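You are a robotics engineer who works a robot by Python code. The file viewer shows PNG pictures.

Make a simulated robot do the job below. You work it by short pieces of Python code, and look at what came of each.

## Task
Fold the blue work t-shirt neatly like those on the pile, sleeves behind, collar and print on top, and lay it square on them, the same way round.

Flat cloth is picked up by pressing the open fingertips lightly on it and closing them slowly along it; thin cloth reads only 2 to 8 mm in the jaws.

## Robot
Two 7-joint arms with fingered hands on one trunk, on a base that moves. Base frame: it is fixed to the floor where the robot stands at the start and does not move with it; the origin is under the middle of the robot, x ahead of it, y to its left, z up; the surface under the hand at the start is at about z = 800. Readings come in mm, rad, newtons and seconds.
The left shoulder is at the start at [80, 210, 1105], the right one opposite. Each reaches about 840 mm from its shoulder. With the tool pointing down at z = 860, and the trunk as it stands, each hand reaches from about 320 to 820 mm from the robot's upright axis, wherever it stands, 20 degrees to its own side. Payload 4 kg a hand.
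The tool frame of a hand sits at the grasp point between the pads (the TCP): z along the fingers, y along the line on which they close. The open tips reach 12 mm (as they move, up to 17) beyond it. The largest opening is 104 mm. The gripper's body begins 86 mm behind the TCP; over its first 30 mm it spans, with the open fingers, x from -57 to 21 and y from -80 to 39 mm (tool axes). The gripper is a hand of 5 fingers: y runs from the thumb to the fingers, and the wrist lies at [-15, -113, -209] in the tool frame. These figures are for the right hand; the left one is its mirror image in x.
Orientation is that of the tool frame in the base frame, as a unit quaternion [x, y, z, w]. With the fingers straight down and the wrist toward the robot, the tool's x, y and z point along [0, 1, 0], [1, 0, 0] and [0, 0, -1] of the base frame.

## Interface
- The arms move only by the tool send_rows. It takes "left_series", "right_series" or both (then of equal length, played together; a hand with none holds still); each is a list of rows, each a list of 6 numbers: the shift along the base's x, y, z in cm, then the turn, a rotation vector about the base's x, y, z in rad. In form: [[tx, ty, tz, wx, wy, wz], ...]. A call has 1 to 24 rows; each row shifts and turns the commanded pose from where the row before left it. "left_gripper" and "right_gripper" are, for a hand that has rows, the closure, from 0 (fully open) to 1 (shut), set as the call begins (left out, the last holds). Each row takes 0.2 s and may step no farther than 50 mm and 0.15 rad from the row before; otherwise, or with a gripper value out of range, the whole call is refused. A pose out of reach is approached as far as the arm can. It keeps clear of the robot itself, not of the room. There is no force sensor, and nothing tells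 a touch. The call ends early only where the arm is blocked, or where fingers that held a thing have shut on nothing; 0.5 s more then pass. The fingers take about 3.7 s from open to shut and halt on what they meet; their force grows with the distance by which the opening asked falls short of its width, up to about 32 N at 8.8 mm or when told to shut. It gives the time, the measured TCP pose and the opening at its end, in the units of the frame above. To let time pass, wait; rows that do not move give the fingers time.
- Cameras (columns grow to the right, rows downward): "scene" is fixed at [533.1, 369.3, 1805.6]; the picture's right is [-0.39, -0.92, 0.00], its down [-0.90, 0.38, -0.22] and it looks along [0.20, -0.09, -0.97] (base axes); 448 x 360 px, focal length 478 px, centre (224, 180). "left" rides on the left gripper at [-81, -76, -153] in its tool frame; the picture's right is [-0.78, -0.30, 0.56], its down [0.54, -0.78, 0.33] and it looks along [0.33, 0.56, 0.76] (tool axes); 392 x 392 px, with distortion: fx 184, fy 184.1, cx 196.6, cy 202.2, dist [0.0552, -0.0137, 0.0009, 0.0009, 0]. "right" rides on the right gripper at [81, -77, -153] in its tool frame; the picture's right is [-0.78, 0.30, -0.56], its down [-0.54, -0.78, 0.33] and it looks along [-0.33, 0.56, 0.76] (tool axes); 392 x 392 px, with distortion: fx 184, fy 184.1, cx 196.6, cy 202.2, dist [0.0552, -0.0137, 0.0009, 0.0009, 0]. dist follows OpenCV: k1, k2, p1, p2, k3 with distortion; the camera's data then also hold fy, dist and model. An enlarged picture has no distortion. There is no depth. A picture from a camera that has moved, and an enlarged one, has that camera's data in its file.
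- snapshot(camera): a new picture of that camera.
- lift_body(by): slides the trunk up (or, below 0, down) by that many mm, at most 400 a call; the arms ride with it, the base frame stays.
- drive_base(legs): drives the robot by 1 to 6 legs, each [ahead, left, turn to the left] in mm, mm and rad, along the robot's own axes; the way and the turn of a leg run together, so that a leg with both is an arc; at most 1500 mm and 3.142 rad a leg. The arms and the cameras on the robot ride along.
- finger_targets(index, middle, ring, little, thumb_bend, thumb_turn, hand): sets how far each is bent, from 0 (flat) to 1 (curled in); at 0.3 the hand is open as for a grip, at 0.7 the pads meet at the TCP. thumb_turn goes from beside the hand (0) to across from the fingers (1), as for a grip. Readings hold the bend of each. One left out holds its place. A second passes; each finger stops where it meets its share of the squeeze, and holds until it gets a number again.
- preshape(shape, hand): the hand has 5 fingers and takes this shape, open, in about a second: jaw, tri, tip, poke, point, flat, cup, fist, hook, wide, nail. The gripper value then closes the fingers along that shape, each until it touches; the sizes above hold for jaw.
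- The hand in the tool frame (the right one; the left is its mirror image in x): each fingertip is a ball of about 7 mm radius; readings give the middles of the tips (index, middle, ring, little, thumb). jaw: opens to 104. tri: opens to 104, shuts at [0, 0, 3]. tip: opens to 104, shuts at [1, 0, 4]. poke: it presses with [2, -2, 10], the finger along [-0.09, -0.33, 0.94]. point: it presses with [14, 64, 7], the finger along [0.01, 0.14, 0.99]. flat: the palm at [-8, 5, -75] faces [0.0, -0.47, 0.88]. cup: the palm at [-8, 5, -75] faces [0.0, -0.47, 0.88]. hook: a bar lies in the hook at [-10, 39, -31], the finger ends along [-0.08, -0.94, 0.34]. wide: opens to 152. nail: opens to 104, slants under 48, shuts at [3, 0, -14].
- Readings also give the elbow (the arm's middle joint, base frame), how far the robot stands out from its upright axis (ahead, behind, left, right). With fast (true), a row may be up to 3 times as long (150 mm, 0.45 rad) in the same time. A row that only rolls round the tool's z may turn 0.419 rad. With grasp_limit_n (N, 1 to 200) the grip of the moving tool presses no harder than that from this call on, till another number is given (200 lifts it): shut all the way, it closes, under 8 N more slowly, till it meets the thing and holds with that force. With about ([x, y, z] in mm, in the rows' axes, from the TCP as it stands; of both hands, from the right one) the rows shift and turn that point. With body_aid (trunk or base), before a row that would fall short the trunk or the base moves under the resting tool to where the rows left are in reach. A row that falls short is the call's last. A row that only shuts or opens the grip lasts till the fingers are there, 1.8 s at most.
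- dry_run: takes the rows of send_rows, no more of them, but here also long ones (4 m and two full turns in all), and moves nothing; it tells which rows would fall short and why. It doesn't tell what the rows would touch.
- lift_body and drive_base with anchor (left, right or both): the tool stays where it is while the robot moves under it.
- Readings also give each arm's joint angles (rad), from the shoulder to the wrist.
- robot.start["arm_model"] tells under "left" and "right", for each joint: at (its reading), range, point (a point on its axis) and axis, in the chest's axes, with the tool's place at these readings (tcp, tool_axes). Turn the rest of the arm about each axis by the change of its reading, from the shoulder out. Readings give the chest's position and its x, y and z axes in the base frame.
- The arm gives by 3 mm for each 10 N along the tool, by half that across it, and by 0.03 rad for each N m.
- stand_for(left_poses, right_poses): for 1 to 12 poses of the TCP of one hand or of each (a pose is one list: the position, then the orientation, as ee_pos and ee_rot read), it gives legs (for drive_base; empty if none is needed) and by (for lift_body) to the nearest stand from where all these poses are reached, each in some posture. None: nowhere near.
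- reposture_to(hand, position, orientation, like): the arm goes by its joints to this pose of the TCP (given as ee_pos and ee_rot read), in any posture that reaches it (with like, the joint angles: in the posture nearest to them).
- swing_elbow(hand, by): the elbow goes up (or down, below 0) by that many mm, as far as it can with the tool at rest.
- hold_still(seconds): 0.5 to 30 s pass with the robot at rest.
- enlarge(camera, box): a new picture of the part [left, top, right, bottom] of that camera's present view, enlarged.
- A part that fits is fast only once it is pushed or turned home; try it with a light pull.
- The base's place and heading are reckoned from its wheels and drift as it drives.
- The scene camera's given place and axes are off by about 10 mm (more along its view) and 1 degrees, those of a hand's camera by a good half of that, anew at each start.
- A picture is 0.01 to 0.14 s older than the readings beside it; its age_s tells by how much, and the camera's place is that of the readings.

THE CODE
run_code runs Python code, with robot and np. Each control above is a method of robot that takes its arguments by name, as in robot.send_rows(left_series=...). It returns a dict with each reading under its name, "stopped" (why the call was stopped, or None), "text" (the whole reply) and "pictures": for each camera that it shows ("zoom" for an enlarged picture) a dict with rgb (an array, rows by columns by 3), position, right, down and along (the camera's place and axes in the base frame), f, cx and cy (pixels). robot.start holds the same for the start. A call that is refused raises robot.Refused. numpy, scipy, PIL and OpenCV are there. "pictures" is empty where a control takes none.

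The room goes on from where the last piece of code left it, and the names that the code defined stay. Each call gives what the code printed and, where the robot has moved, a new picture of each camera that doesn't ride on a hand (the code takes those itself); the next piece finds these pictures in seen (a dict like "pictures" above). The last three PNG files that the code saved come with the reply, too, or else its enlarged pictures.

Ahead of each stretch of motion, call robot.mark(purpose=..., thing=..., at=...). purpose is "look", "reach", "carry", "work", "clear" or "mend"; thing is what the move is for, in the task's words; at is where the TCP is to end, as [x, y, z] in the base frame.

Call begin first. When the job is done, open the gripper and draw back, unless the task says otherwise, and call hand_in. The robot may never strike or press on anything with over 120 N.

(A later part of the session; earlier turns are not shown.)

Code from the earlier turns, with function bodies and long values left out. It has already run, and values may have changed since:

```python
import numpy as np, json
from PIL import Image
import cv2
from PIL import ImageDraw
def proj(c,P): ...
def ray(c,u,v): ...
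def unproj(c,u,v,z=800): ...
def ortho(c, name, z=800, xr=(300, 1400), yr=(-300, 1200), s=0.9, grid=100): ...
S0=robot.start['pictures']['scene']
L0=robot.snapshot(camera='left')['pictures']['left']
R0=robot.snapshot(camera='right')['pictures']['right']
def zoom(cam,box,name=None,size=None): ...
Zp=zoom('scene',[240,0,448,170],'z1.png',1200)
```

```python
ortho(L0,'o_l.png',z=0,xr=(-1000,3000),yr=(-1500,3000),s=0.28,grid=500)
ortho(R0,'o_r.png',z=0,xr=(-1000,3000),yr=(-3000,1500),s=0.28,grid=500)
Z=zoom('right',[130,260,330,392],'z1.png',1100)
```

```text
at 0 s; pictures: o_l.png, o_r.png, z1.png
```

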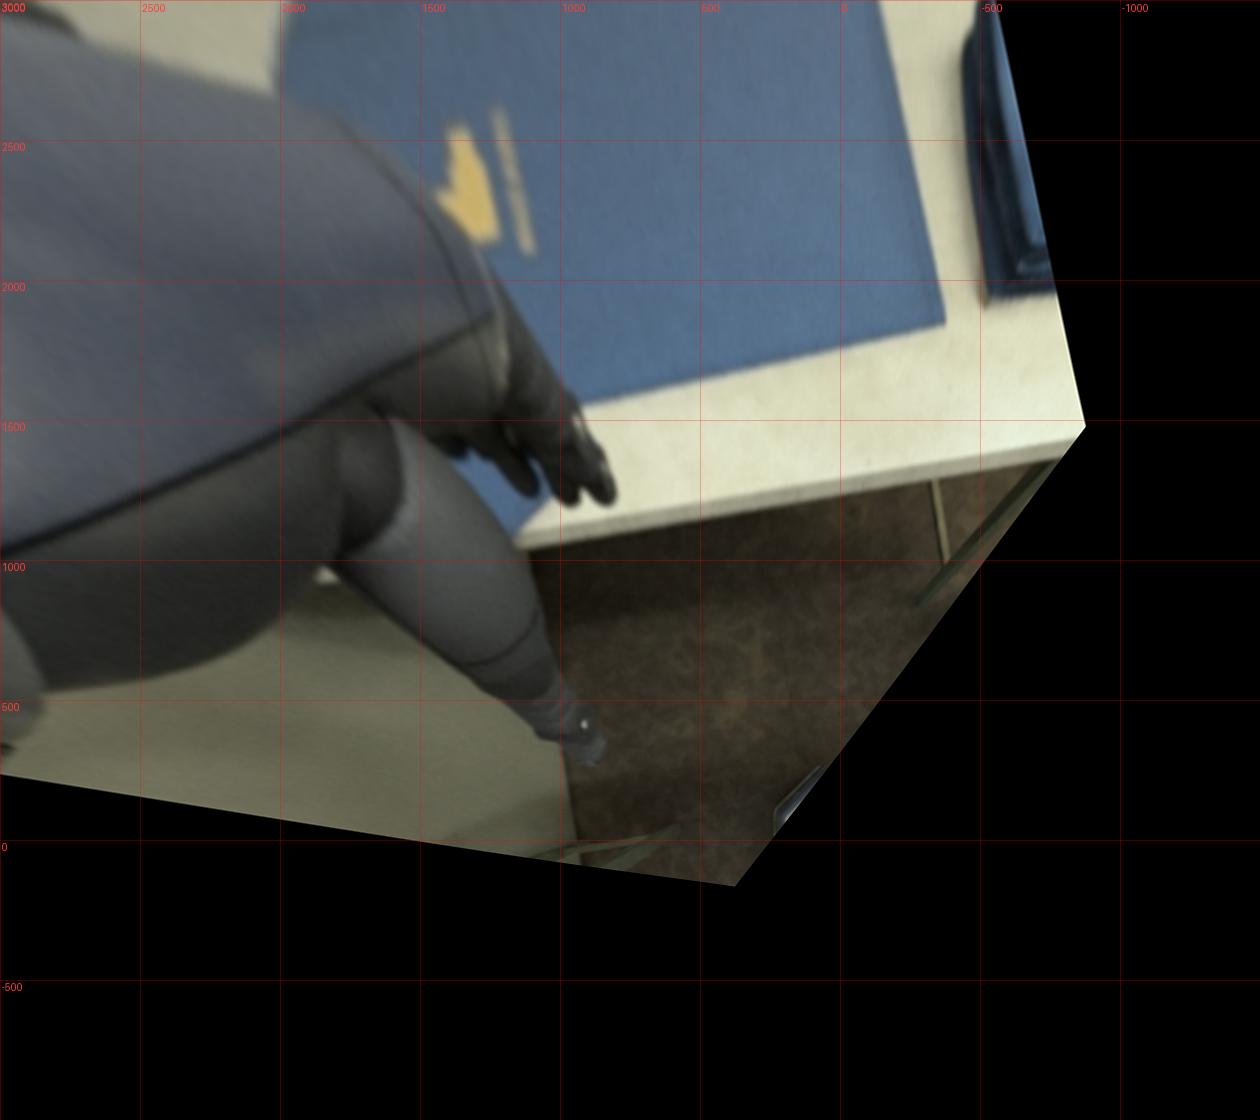

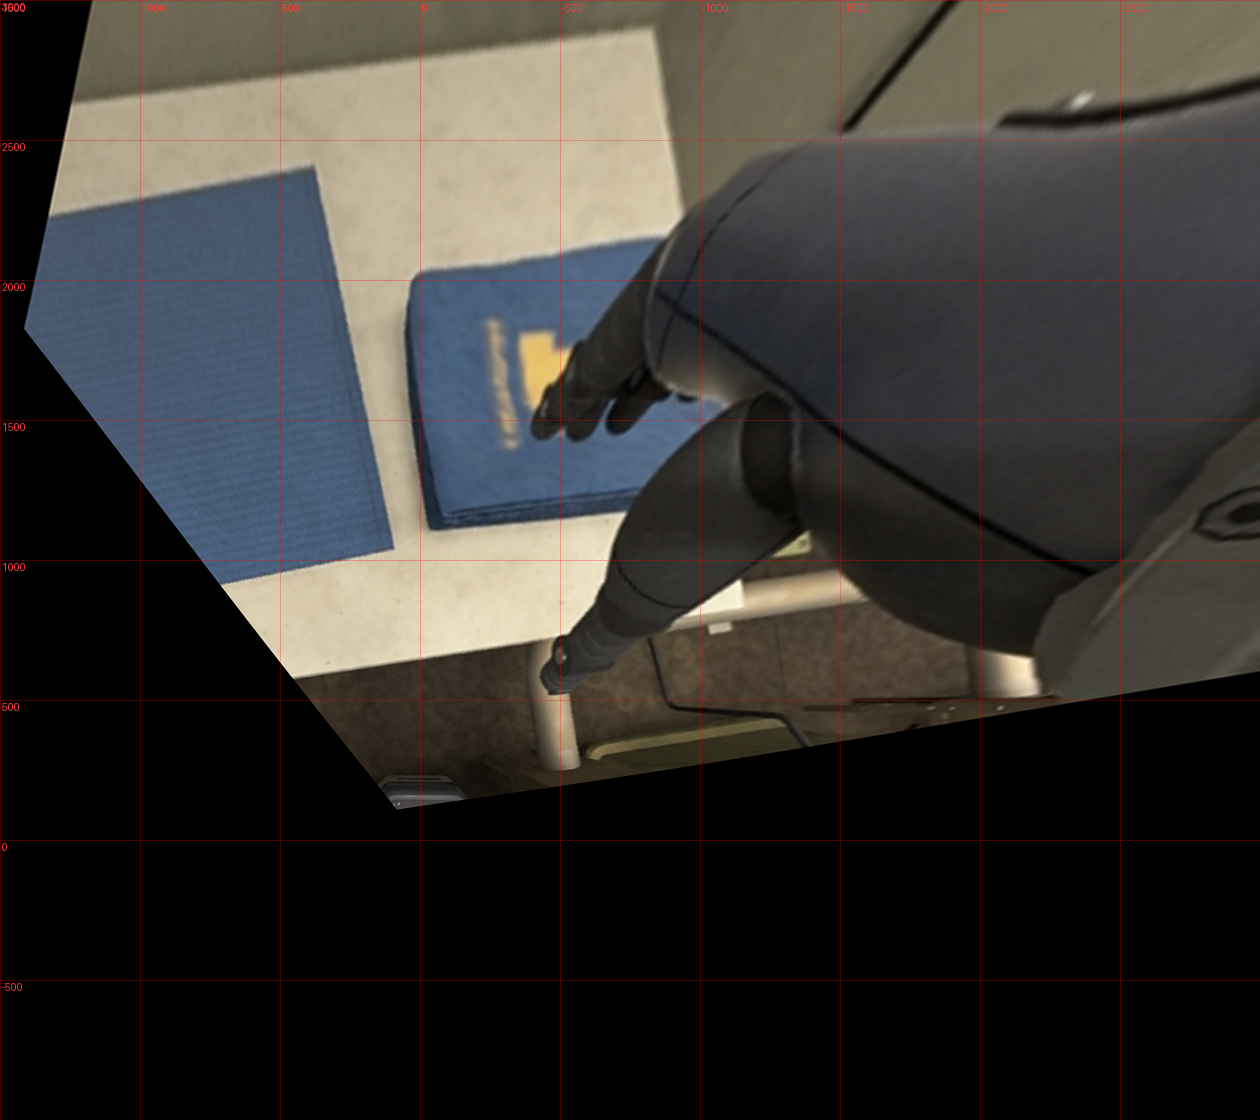

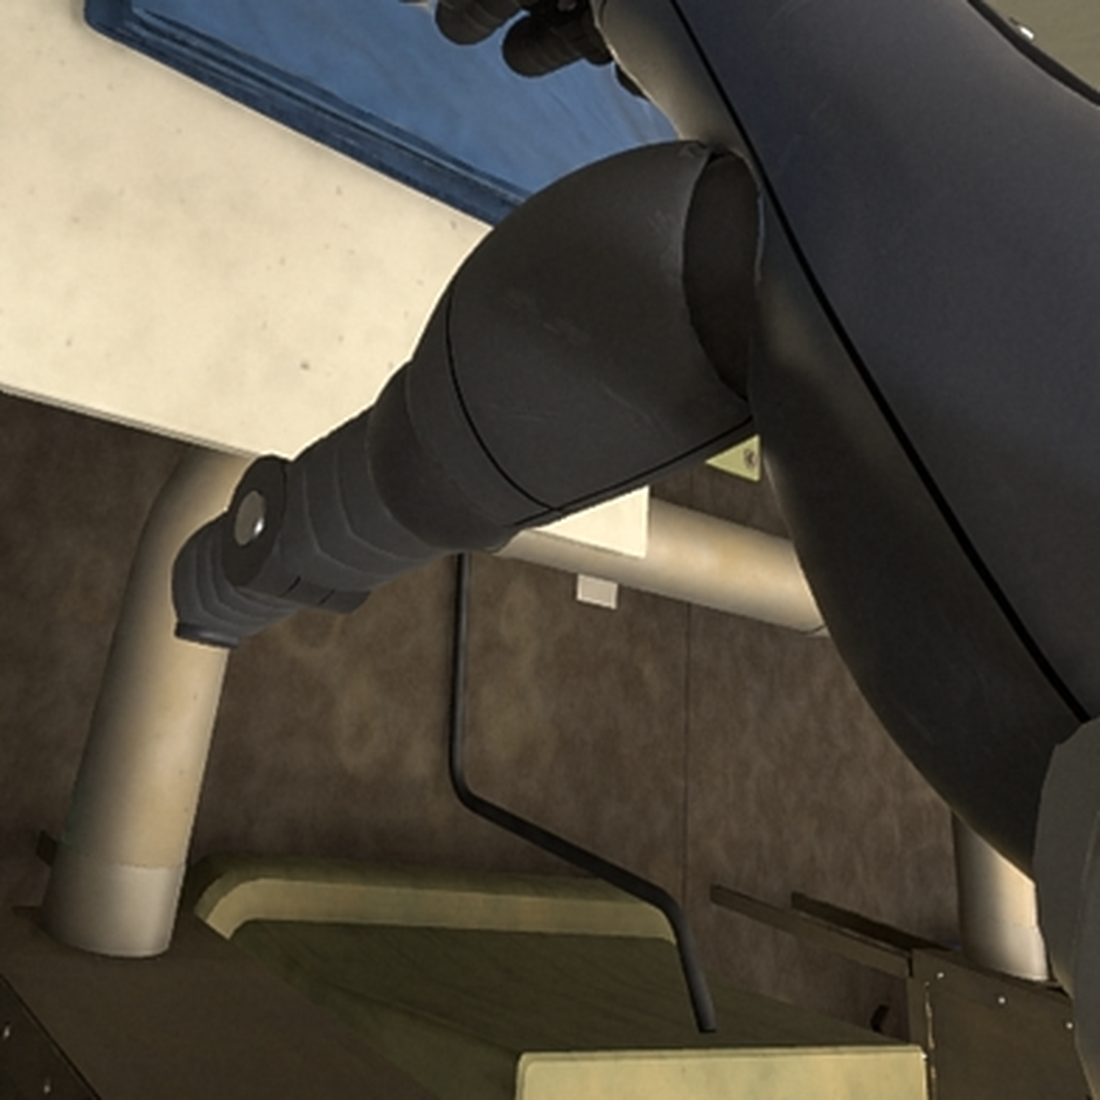

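```python
Z=zoom('left',[170,280,392,392],'z1.png',1100)
Z=zoom('left',[200,310,320,392],'z2.png',1100)
Z=zoom('scene',[270,200,448,360],'z3.png',1100)
```

```text
at 0 s; pictures: z1.png, z2.png, z3.png
```

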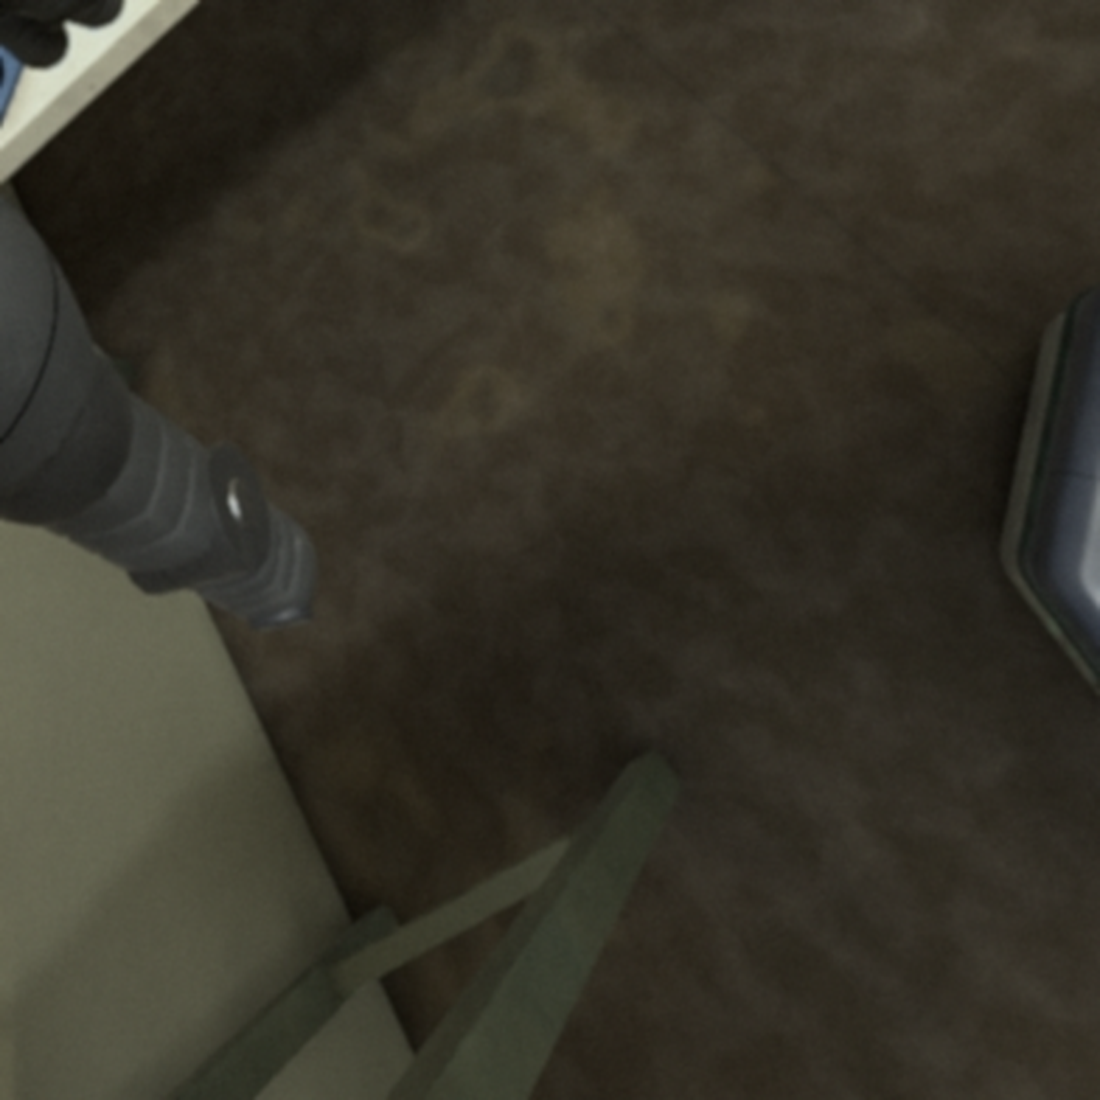

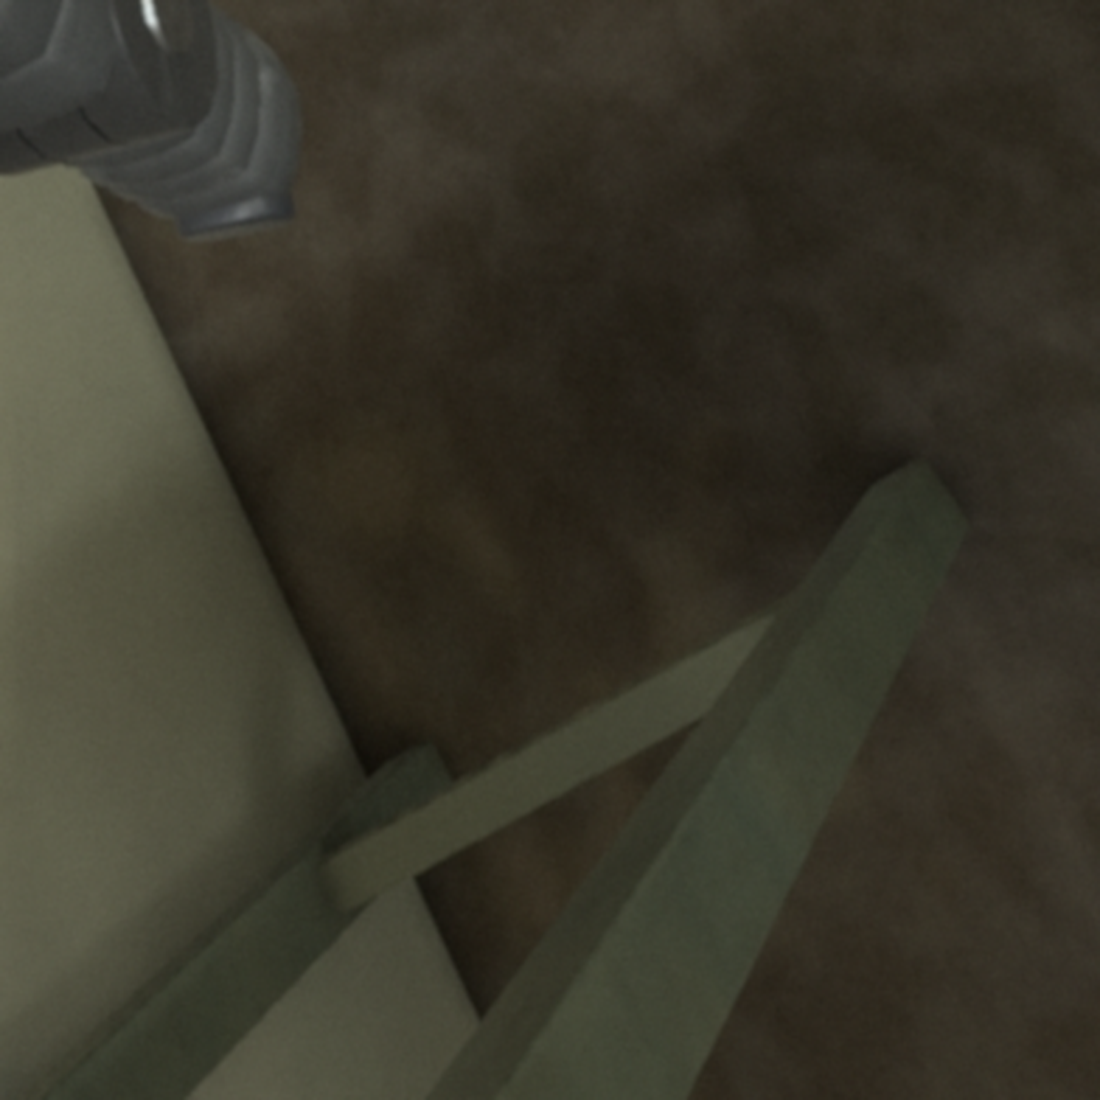

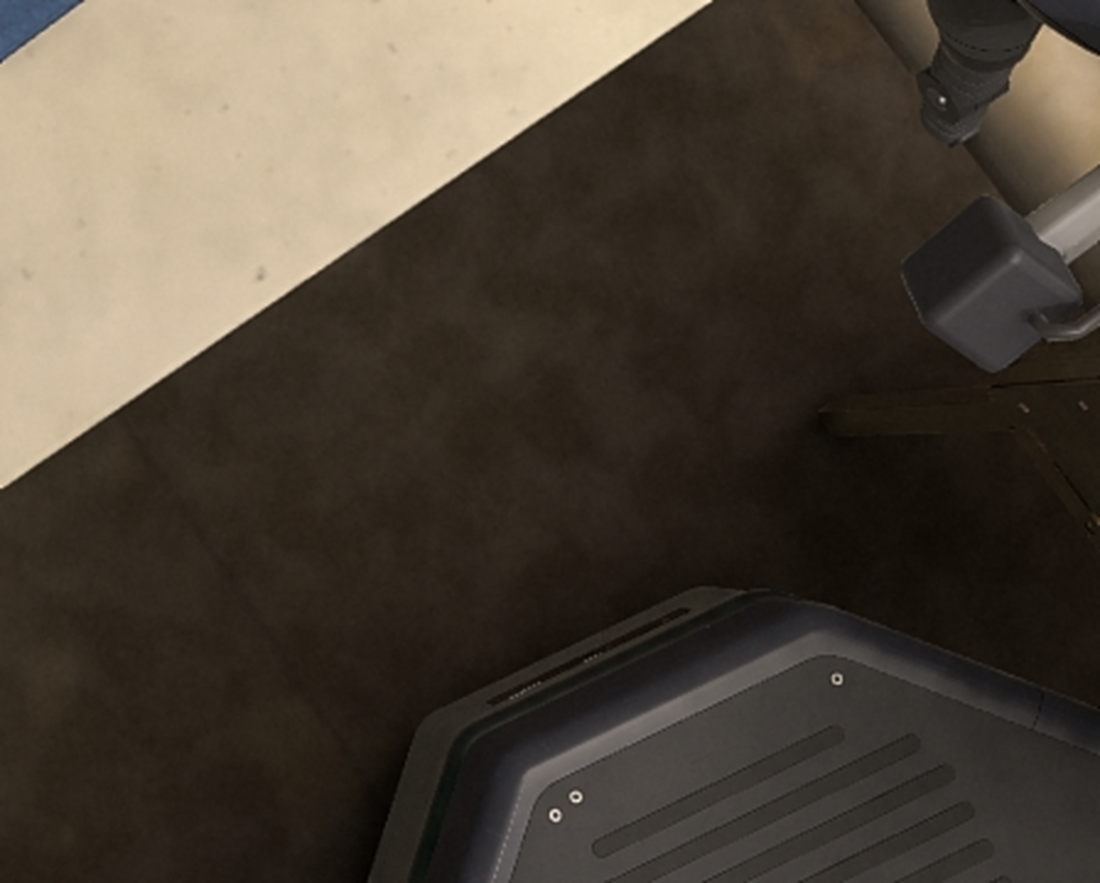

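```python
TH=0.18
def Rz(a): return np.array([[np.cos(a),-np.sin(a),0],[np.sin(a),np.cos(a),0],[0,0,1]])
def tiles(cam,n=3,region=None):
    W,H=(448,360) if cam=='scene' else (392,392)
    x0,y0,x1,y1=region or (0,0,W,H)
    w=W/n;h=H/n
    nx=max(1,int(np.ceil((x1-x0)/w*1.08-0.08)));ny=max(1,int(np.ceil((y1-y0)/h*1.08-0.08)))
    out=[]
    for a in np.linspace(x0,max(x0,x1-w),nx):
        for b in np.linspace(y0,max(y0,y1-h),ny):
            out.append(robot.enlarge(camera=cam,box=[int(a),int(b),min(W,int(a+w)),min(H,int(b+h))])['pictures']['zoom'])
    return out
def mosaic(cs,z=800,xr=(300,1400),yr=(-400,1000),s=1.0,th=0.0,fix=None):
    W=int((yr[1]-yr[0])*s);H=int((xr[1]-xr[0])*s)
    uu,vv=np.meshgrid(np.arange(W),np.arange(H))
    P=np.stack([xr[1]-vv/s,yr[1]-uu/s,np.full(uu.shape,float(z))],-1)@Rz(th).T
    acc=np.zeros((H,W,3),np.float32);wt=np.zeros((H,W),np.float32)
    for c in cs:
        if fix: c=fix(c)
        m=proj(c,P).astype(np.float32)
        h,w=c['rgb'].shape[:2]
        ww=np.clip(np.minimum(np.minimum(m[...,0],w-m[...,0]),np.minimum(m[...,1],h-m[...,1])),0,30)
        im=cv2.remap(np.ascontiguousarray(c['rgb']),m[...,0]-0.5,m[...,1]-0.5,cv2.INTER_LINEAR,borderMode=cv2.BORDER_REPLICATE)
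        acc+=im*ww[...,None];wt+=ww
    return (acc/np.maximum(wt,1e-6)[...,None]).astype(np.uint8),wt>0
def show(im,name,xr,yr,s,grid=100,pts=(),polys=()):
    I=Image.fromarray(im);D=ImageDraw.Draw(I,'RGBA');H,W=im.shape[:2]
    if grid:
        for x in range(int(np.ceil(xr[0]/grid))*grid,xr[1]+1,grid):
            v=(xr[1]-x)*s;D.line([(0,v),(W,v)],fill=(255,0,0,60));D.text((2,v+1),str(x),fill=(255,60,60,255))
        for y in range(int(np.ceil(yr[0]/grid))*grid,yr[1]+1,grid):
            u=(yr[1]-y)*s;D.line([(u,0),(u,H)],fill=(255,0,0,60));D.text((u+2,2),str(y),fill=(255,60,60,255))
    for p in pts:
        u=(yr[1]-p[1])*s;v=(xr[1]-p[0])*s;D.ellipse([u-4,v-4,u+4,v+4],outline=(0,255,0,255))
    for pl in polys:
        D.line([((yr[1]-p[1])*s,(xr[1]-p[0])*s) for p in list(pl)+[pl[0]]],fill=(0,255,0,200))
    I.save(name)
import time;t=time.time()
TS0=tiles('scene',2.5);TL0=tiles('left',4,(60,0,392,260));TR0=tiles('right',3,(0,0,300,300))
print(len(TS0),len(TL0),len(TR0),time.time()-t)
XR=(500,1400);YR=(-500,950)
MS,mS=mosaic(TS0,xr=XR,yr=YR,th=TH);ML,mL=mosaic(TL0,xr=XR,yr=YR,th=TH);MR,mR=mosaic(TR0,xr=XR,yr=YR,th=TH)
show(MS,'o_s.png',XR,YR,1);show(ML,'o_l.png',XR,YR,1);show(MR,'o_r.png',XR,YR,1)
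print(robot.snapshot(camera='scene')['clock'] if 'clock' in robot.snapshot(camera='scene') else '')
```

```text
9 12 9 6.928246021270752
at 0 s; pictures: o_s.png, o_l.png, o_r.png
```

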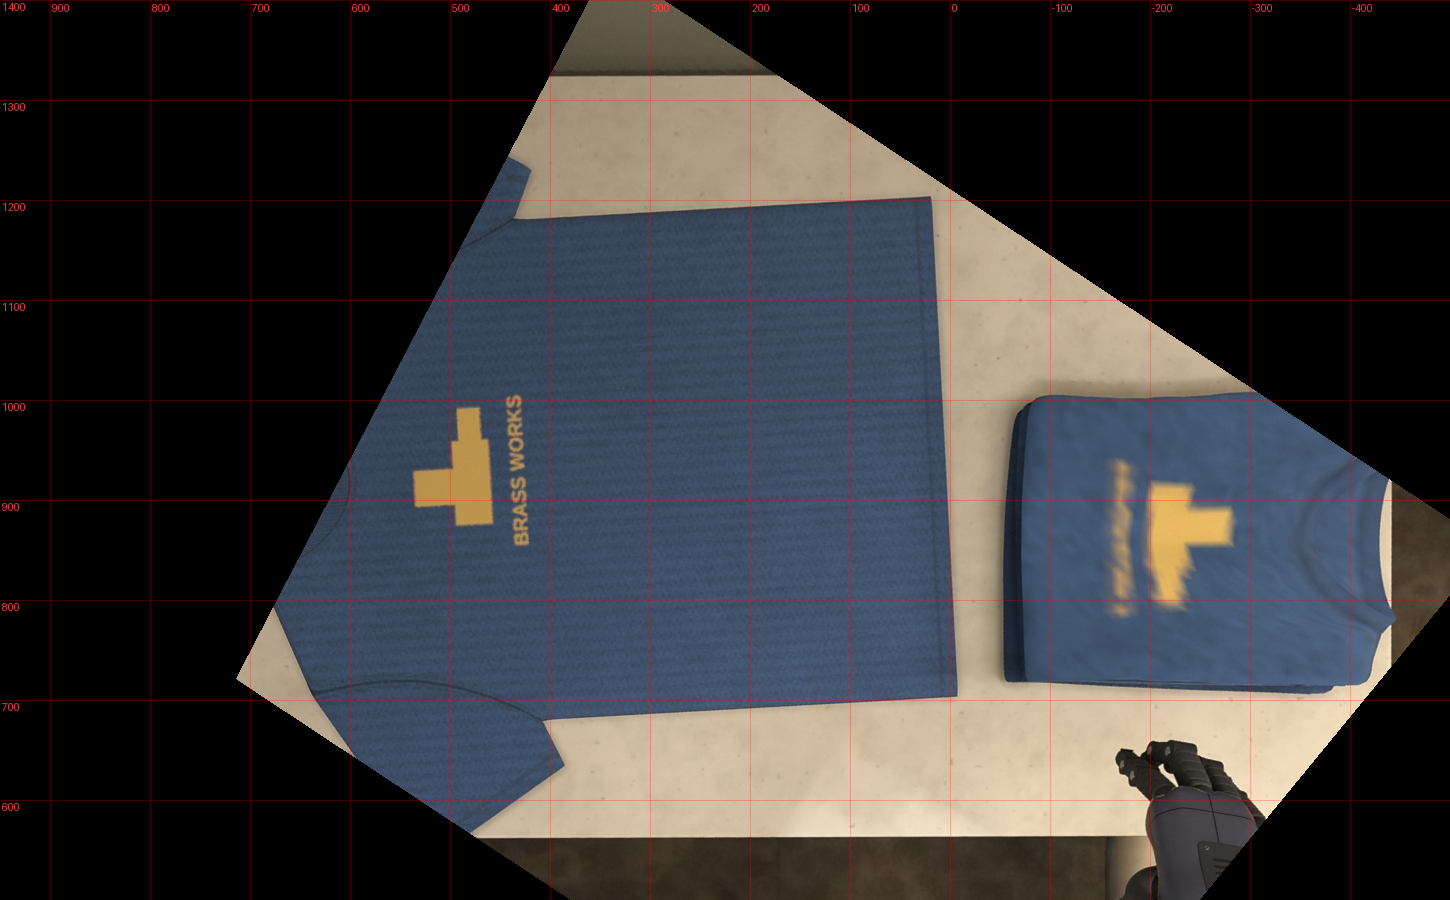

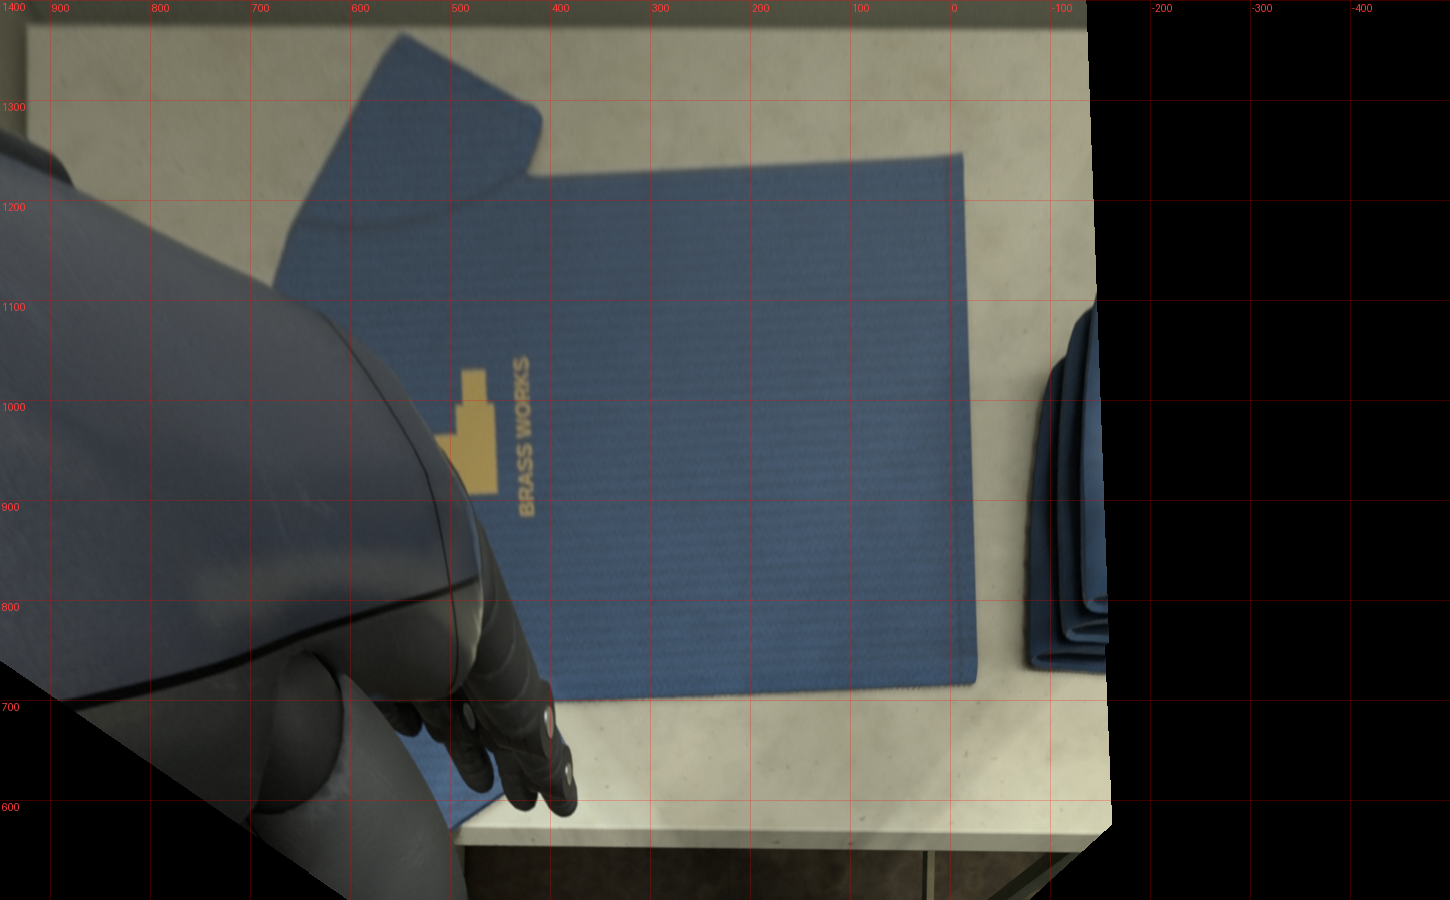

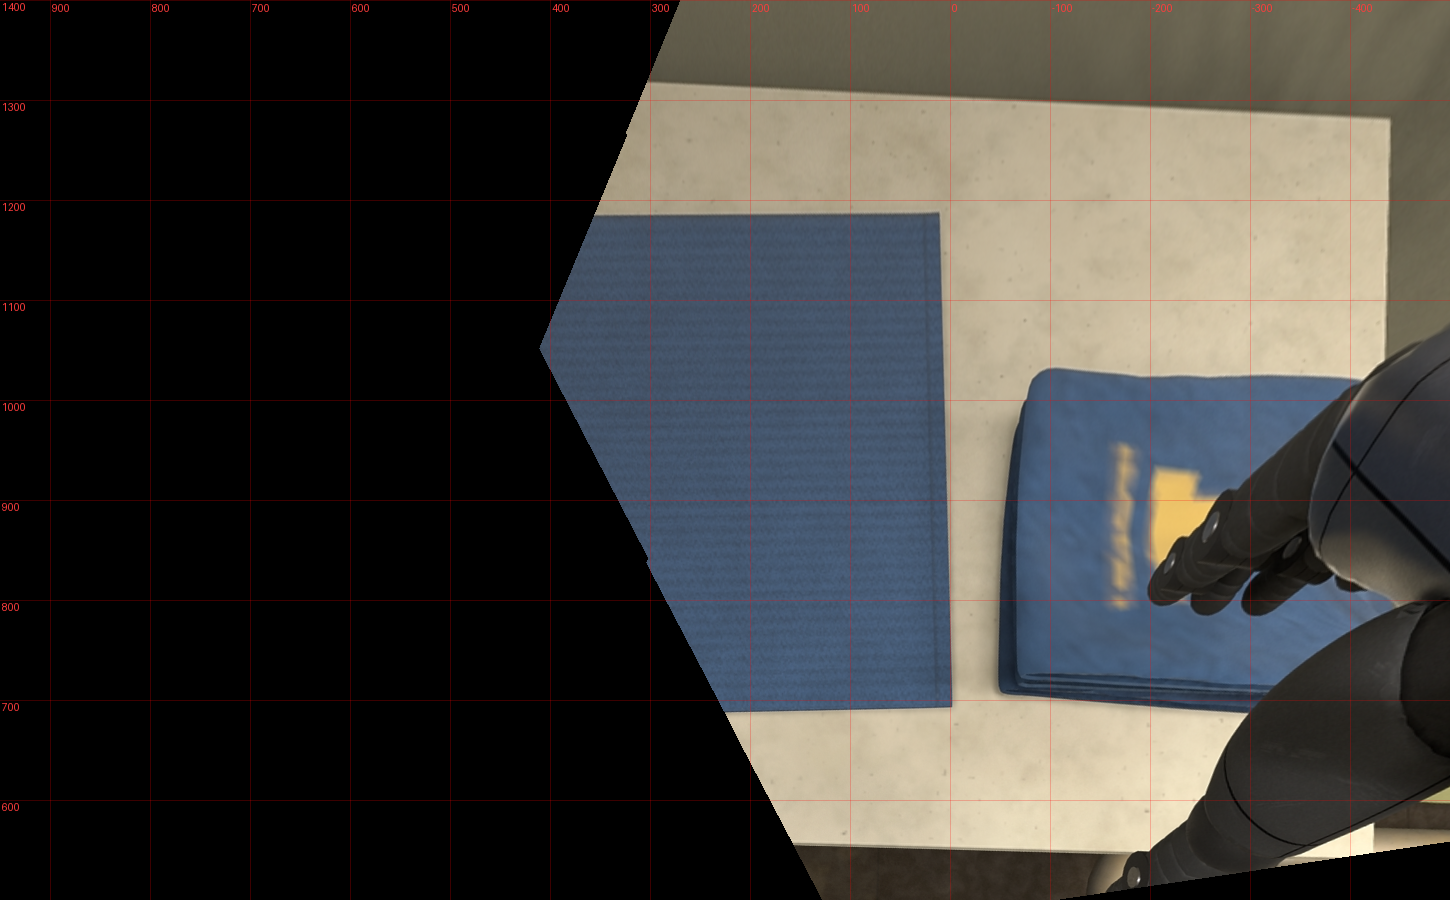

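```python
from scipy.optimize import least_squares
from scipy.spatial.transform import Rotation as Rot
def hp(im):
    g=cv2.cvtColor(im,cv2.COLOR_RGB2GRAY).astype(np.float32)
    g=np.log(g+10)
    return cv2.GaussianBlur(g,(0,0),1.3)-cv2.GaussianBlur(g,(0,0),9)
def tablemask(im,m):
    f=im.astype(int);k=m&(f[...,0]>105)&(f[...,0]>=f[...,2])&((f[...,0]-f[...,2])<62)
    return cv2.erode(k.astype(np.uint8),np.ones((15,15)))>0
def match(A,mA,B,mB,H0,r=28,sr=10,step=30,thr=0.5):
    # B warped to A by H0 (B->A)
    h,w=A.shape[:2]
    Bw=cv2.warpPerspective(B,H0,(w,h));mBw=cv2.warpPerspective(mB.astype(np.uint8),H0,(w,h))>0
    a=hp(A);b=hp(Bw);ta=tablemask(A,mA);tb=tablemask(Bw,mBw);Hi=np.linalg.inv(H0);out=[]
    for y in range(r+sr,h-r-sr,step):
        for x in range(r+sr,w-r-sr,step):
            if not ta[y-r:y+r,x-r:x+r].all() or not tb[y-r:y+r,x-r:x+r].all():continue
            R=cv2.matchTemplate(b[y-r-sr:y+r+sr,x-r-sr:x+r+sr],a[y-r:y+r,x-r:x+r],cv2.TM_CCOEFF_NORMED)
            _,mx,_,(i,j)=cv2.minMaxLoc(R)
            if mx<thr or min(i,j)==0 or max(i,j)==2*sr: continue
            di=0.5*(R[j,i-1]-R[j,i+1])/(R[j,i-1]-2*R[j,i]+R[j,i+1]);dj=0.5*(R[j-1,i]-R[j+1,i])/(R[j-1,i]-2*R[j,i]+R[j+1,i])
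            q=Hi@np.array([x+i+di-sr,y+j+dj-sr,1]);out.append((x,y,q[0]/q[2],q[1]/q[2],mx))
    return np.array(out)
pS=np.float32([(957,696),(931,197),(513,219),(456,408),(493,524),(843,823)]);pL=np.float32([(975,685),(963,153),(526,177),(461,370),(498,493),(851,819)])
HL,_=cv2.findHomography(pL,pS,0)
mSL=match(MS,mS,ML,mL,HL,sr=14,thr=0.4)
pS2=np.float32([(957,696),(931,197),(843,823),(1005,682),(700,208)]);pR=np.float32([(952,707),(939,212),(845,832),(1000,693),(700,215)])
HR=np.vstack([cv2.estimateAffine2D(pR,pS2,method=cv2.LMEDS)[0],[0,0,1]])
mSR=match(MS,mS,MR,mR,HR,sr=16,thr=0.4)
print(len(mSL),len(mSR))
for m in (mSL,mSR):
    H,inl=cv2.findHomography(m[:,2:4],m[:,:2],cv2.RANSAC,1.5);print(inl.sum(),np.round(m[inl[:,0]>0][::4],1))
```

```text
47 31
42 [[5.8200e+02 1.3200e+02 5.9790e+02 8.7300e+01 7.0000e-01]
 [7.0200e+02 1.3200e+02 7.2230e+02 8.7700e+01 8.0000e-01]
 [6.1200e+02 1.6200e+02 6.2810e+02 1.1920e+02 9.0000e-01]
 [7.3200e+02 1.6200e+02 7.5340e+02 1.2010e+02 9.0000e-01]
 [1.0020e+03 7.3200e+02 1.0192e+03 7.2360e+02 6.0000e-01]
 [7.0200e+02 7.6200e+02 7.0970e+02 7.5060e+02 8.0000e-01]
 [8.2200e+02 7.6200e+02 8.3240e+02 7.5150e+02 7.0000e-01]
 [9.4200e+02 7.6200e+02 9.5660e+02 7.5370e+02 6.0000e-01]
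 [6.4200e+02 7.9200e+02 6.4710e+02 7.8070e+02 7.0000e-01]
 [7.9200e+02 7.9200e+02 8.0040e+02 7.8310e+02 7.0000e-01]
 [9.7200e+02 7.9200e+02 9.8700e+02 7.8660e+02 6.0000e-01]]
28 [[6.7400e+02 1.3400e+02 6.8680e+02 1.4070e+02 9.0000e-01]
 [6.7400e+02 1.6400e+02 6.8580e+02 1.7000e+02 9.0000e-01]
 [7.9400e+02 1.6400e+02 8.0530e+02 1.7600e+02 1.0000e+00]
 [1.0040e+03 3.1400e+02 1.0082e+03 3.3330e+02 8.0000e-01]
 [1.0340e+03 7.3400e+02 1.0272e+03 7.4750e+02 9.0000e-01]
 [9.4400e+02 7.6400e+02 9.3710e+02 7.7400e+02 8.0000e-01]
 [8.8400e+02 7.9400e+02 8.7600e+02 8.0420e+02 8.0000e-01]]
at 0 s; pictures: none, as the robot has not moved
```

```python
np.set_printoptions(suppress=True,precision=1,linewidth=160)
def m2w(p,XR=XR,YR=YR,s=1,z=800): return Rz(TH)@np.array([XR[1]-p[1]/s,YR[1]-p[0]/s,z])
def camR(c): return np.stack([c['right'],c['down'],c['along']],1)
def corr(c,k):
    R=camR(c);d=dict(c)
    R2=R@Rot.from_rotvec(k[3:6]).as_matrix()
    d['position']=c['position']+R@k[:3];d['right'],d['down'],d['along']=R2.T
    return d
def camray(c,P):
    d=camR(c).T@(P-c['position']);return d/np.linalg.norm(d)
C0={'S':S0,'L':L0,'R':R0}
obs=[] # (kind, {cam: ray})
for m,n in ((mSL,'L'),(mSR,'R')):
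    H,inl=cv2.findHomography(m[:,2:4],m[:,:2],cv2.RANSAC,1.5)
    for r in m[inl[:,0]>0]:
        obs.append(('t',{'S':camray(S0,m2w(r[:2])),n:camray(C0[n],m2w(r[2:4]))}))
man=[('f',{'S':(957,696),'L':(975,685),'R':(952,707)}),('f',{'S':(931,197),'L':(963,153),'R':(939,212)}),('f',{'S':(513,219),'L':(526,177)}),
('f',{'S':(456,408),'L':(461,370)}),('f',{'S':(480,407),'L':(486,369)}),('f',{'S':(493,524),'L':(498,493)}),
('f',{'S':(1150,483),'R':(1154,467)}),('f',{'S':(1192,486),'R':(1199,473)}),('f',{'S':(1122,609),'R':(1120,603)}),('f',{'S':(1023,681),'R':(1018,676),'L':(1083,603)}),('f',{'S':(1005,680),'R':(999,690),'L':(1028,664)})]
for k,d in man: obs.append((k,{n:camray(C0[n],m2w(p)) for n,p in d.items()}))
def tri(rays):
    A=sum(np.eye(3)-np.outer(d,d) for o,d in rays);b=sum((np.eye(3)-np.outer(d,d))@o for o,d in rays);return np.linalg.solve(A,b)
def res(x,ret=False):
    cs={n:corr(C0[n],x[6*i:6*i+6]) for i,n in enumerate('SLR')};zt=x[18];r=[];Ps=[]
    for k,d in obs:
        rays=[(cs[n]['position'],camR(cs[n])@v) for n,v in d.items()]
        if k=='t':
            p=[o+e*(zt-o[2])/e[2] for o,e in rays];r+=list((p[0]-p[1])[:2]/0.7)
        else:
            P=tri(rays);Ps.append(P)
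            for o,e in rays: r+=list(np.cross(P-o,e)/1.5)
    r+=list(x[0:3]/np.array([6,6,10]))+list(x[3:6]/0.011)
    for i in (1,2): r+=list(x[6*i:6*i+3]/3.5)+list(x[6*i+3:6*i+6]/0.007)
    r.append((zt-800)/10)
    return Ps if ret else np.array(r)
x0=np.zeros(19);x0[18]=800
sol=least_squares(res,x0,x_scale=[1,1,1,.002,.002,.002]*3+[1],loss='soft_l1',f_scale=2)
X=sol.x;cov=np.linalg.inv(sol.jac.T@sol.jac)
for i,n in enumerate('SLR'): print(n,X[6*i:6*i+3],np.degrees(X[6*i+3:6*i+6]).round(2))
print('zt',X[18],np.sqrt(cov[18,18]),sol.cost)
for P in res(X,True): print(Rz(-TH)@P)
K={'scene':X[0:6].copy(),'left':X[6:12].copy(),'right':X[12:18].copy()};ZT=X[18]
```

```text
S [ 2.2 -2.6  5.3] [-0.5  0.3  1. ]
L [-1.   1.   2.8] [-0.6  0.2  0.2]
R [ 1.   1.4 -1.5] [ 0.6  0.5 -0.8]
zt 808.6093783045712 4.671092309521783 33.63687412689979
[691.5  -5.5 809.3]
[1179.3   12.9  811.9]
[1167.9  422.4  809.1]
[982.5 482.1 812.5]
[983.  458.5 812.6]
[868.3 447.7 812.6]
[ 880.8 -172.6  862.8]
[ 877.6 -212.6  861.6]
[ 765.6 -147.4  856.6]
[699.9 -56.2 855.4]
[706.2 -51.3 813.7]
at 0 s; pictures: none, as the robot has not moved
```

```python
fS=lambda c:corr(c,K['scene']);fL=lambda c:corr(c,K['left']);fR=lambda c:corr(c,K['right'])
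a,ma=mosaic(TS0,z=ZT+3,xr=XR,yr=YR,th=TH,fix=fS);b,mb=mosaic(TL0,z=ZT+3,xr=XR,yr=YR,th=TH,fix=fL)
im=a.copy();im[~ma]=b[~ma];show(im,'o_s.png',XR,YR,1,grid=50)
xr=(600,1100);yr=(-500,50)
a,ma=mosaic(TS0,z=860,xr=xr,yr=yr,s=2,th=TH,fix=fS);b,mb=mosaic(TR0,z=860,xr=xr,yr=yr,s=2,th=TH,fix=fR)
im=a.copy();im[~ma]=b[~ma];show(im,'o_p.png',xr,yr,2,grid=50)
# probe the trunk's front with the right hand (dry run only)
for z in (800,1000):
  for x in (260,220,180,140,100):
    d=(np.array([x,0,z])-np.array([563.6,56.5,1082.8]))/10
    r=robot.dry_run(right_series=[[0,0,d[2],0,0,0],[0,0,0,0,0,1.2],[d[0],d[1],0,0,0,0]])
    print(z,x,r['text'][:400].replace('\n',' | '))
```

```text
800 260 every row is in reach | right fingertips at the last pose, as now bent (base frame): [[274.0, 55.0, 798.0], [290.0, 50.0, 797.0], [306.0, 44.0, 801.0], [320.0, 36.0, 820.0], [237.0, -56.0, 799.0]]
800 220 every row is in reach | right fingertips at the last pose, as now bent (base frame): [[234.0, 55.0, 798.0], [250.0, 50.0, 797.0], [266.0, 44.0, 801.0], [280.0, 36.0, 820.0], [197.0, -56.0, 799.0]]
800 180 every row is in reach | right fingertips at the last pose, as now bent (base frame): [[194.0, 55.0, 798.0], [210.0, 50.0, 797.0], [226.0, 44.0, 801.0], [240.0, 36.0, 820.0], [157.0, -56.0, 799.0]]
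800 140 right hand would fall short: row 3 (row 3: the arm would meet the robot's body; short by 16.0 mm and 0.0 rad; the last pose is in reach with the trunk moved by 50.0 mm; with body_aid the robot looks for a place from which the rows are in reach) | right fingertips at the last pose, as now bent (base frame): [[154.0, 55.0, 798.0], [170.0, 50.0, 797.0], [186.0, 44.0, 801.0], [200.0, 36.0, 820.0], [117.
800 100 right hand would fall short: row 3 (row 3: the arm would meet the robot's body; short by 48.0 mm and 0.0 rad; the last pose is in reach with the trunk moved by 50.0 mm; with body_aid the robot looks for a place from which the rows are in reach) | right fingertips at the last pose, as now bent (base frame): [[114.0, 55.0, 798.0], [130.0, 50.0, 797.0], [146.0, 44.0, 801.0], [160.0, 36.0, 820.0], [77.0
1000 260 every row is in reach | right fingertips at the last pose, as now bent (base frame): [[274.0, 55.0, 998.0], [290.0, 50.0, 997.0], [306.0, 44.0, 1001.0], [320.0, 36.0, 1020.0], [237.0, -56.0, 999.0]]
1000 220 every row is in reach | right fingertips at the last pose, as now bent (base frame): [[234.0, 55.0, 998.0], [250.0, 50.0, 997.0], [266.0, 44.0, 1001.0], [280.0, 36.0, 1020.0], [197.0, -56.0, 999.0]]
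1000 180 right hand would fall short: row 3 (row 3: the arm would meet the robot's body; short by 9.0 mm and 0.0 rad; the last pose is in reach with the trunk moved by -100.0 mm; with body_aid the robot looks for a place from which the rows are in reach) | right fingertips at the last pose, as now bent (base frame): [[194.0, 55.0, 998.0], [210.0, 50.0, 997.0], [226.0, 44.0, 1001.0], [240.0, 36.0, 1020.0], [1
1000 140 right hand would fall short: row 3 (row 3: the arm would meet the robot's body; short by 49.0 mm and 0.0 rad; the last pose is in reach with the trunk moved by 250.0 mm; with body_aid the robot looks for a place from which the rows are in reach) | right fingertips at the last pose, as now bent (base frame): [[154.0, 55.0, 998.0], [170.0, 50.0, 997.0], [186.0, 44.0, 1001.0], [200.0, 36.0, 1020.0], [1
1000 100 right hand would fall short: row 3 (row 3: the arm would meet the robot's body; short by 91.0 mm and 0.0 rad; the last pose is in reach with the trunk moved by 250.0 mm; with body_aid the robot looks for a place from which the rows are in reach) | right fingertips at the last pose, as now bent (base frame): [[114.0, 55.0, 998.0], [130.0, 50.0, 997.0], [146.0, 44.0, 1001.0], [160.0, 36.0, 1020.0], [7
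at 0 s; pictures: scene, o_s.png, o_p.png
```

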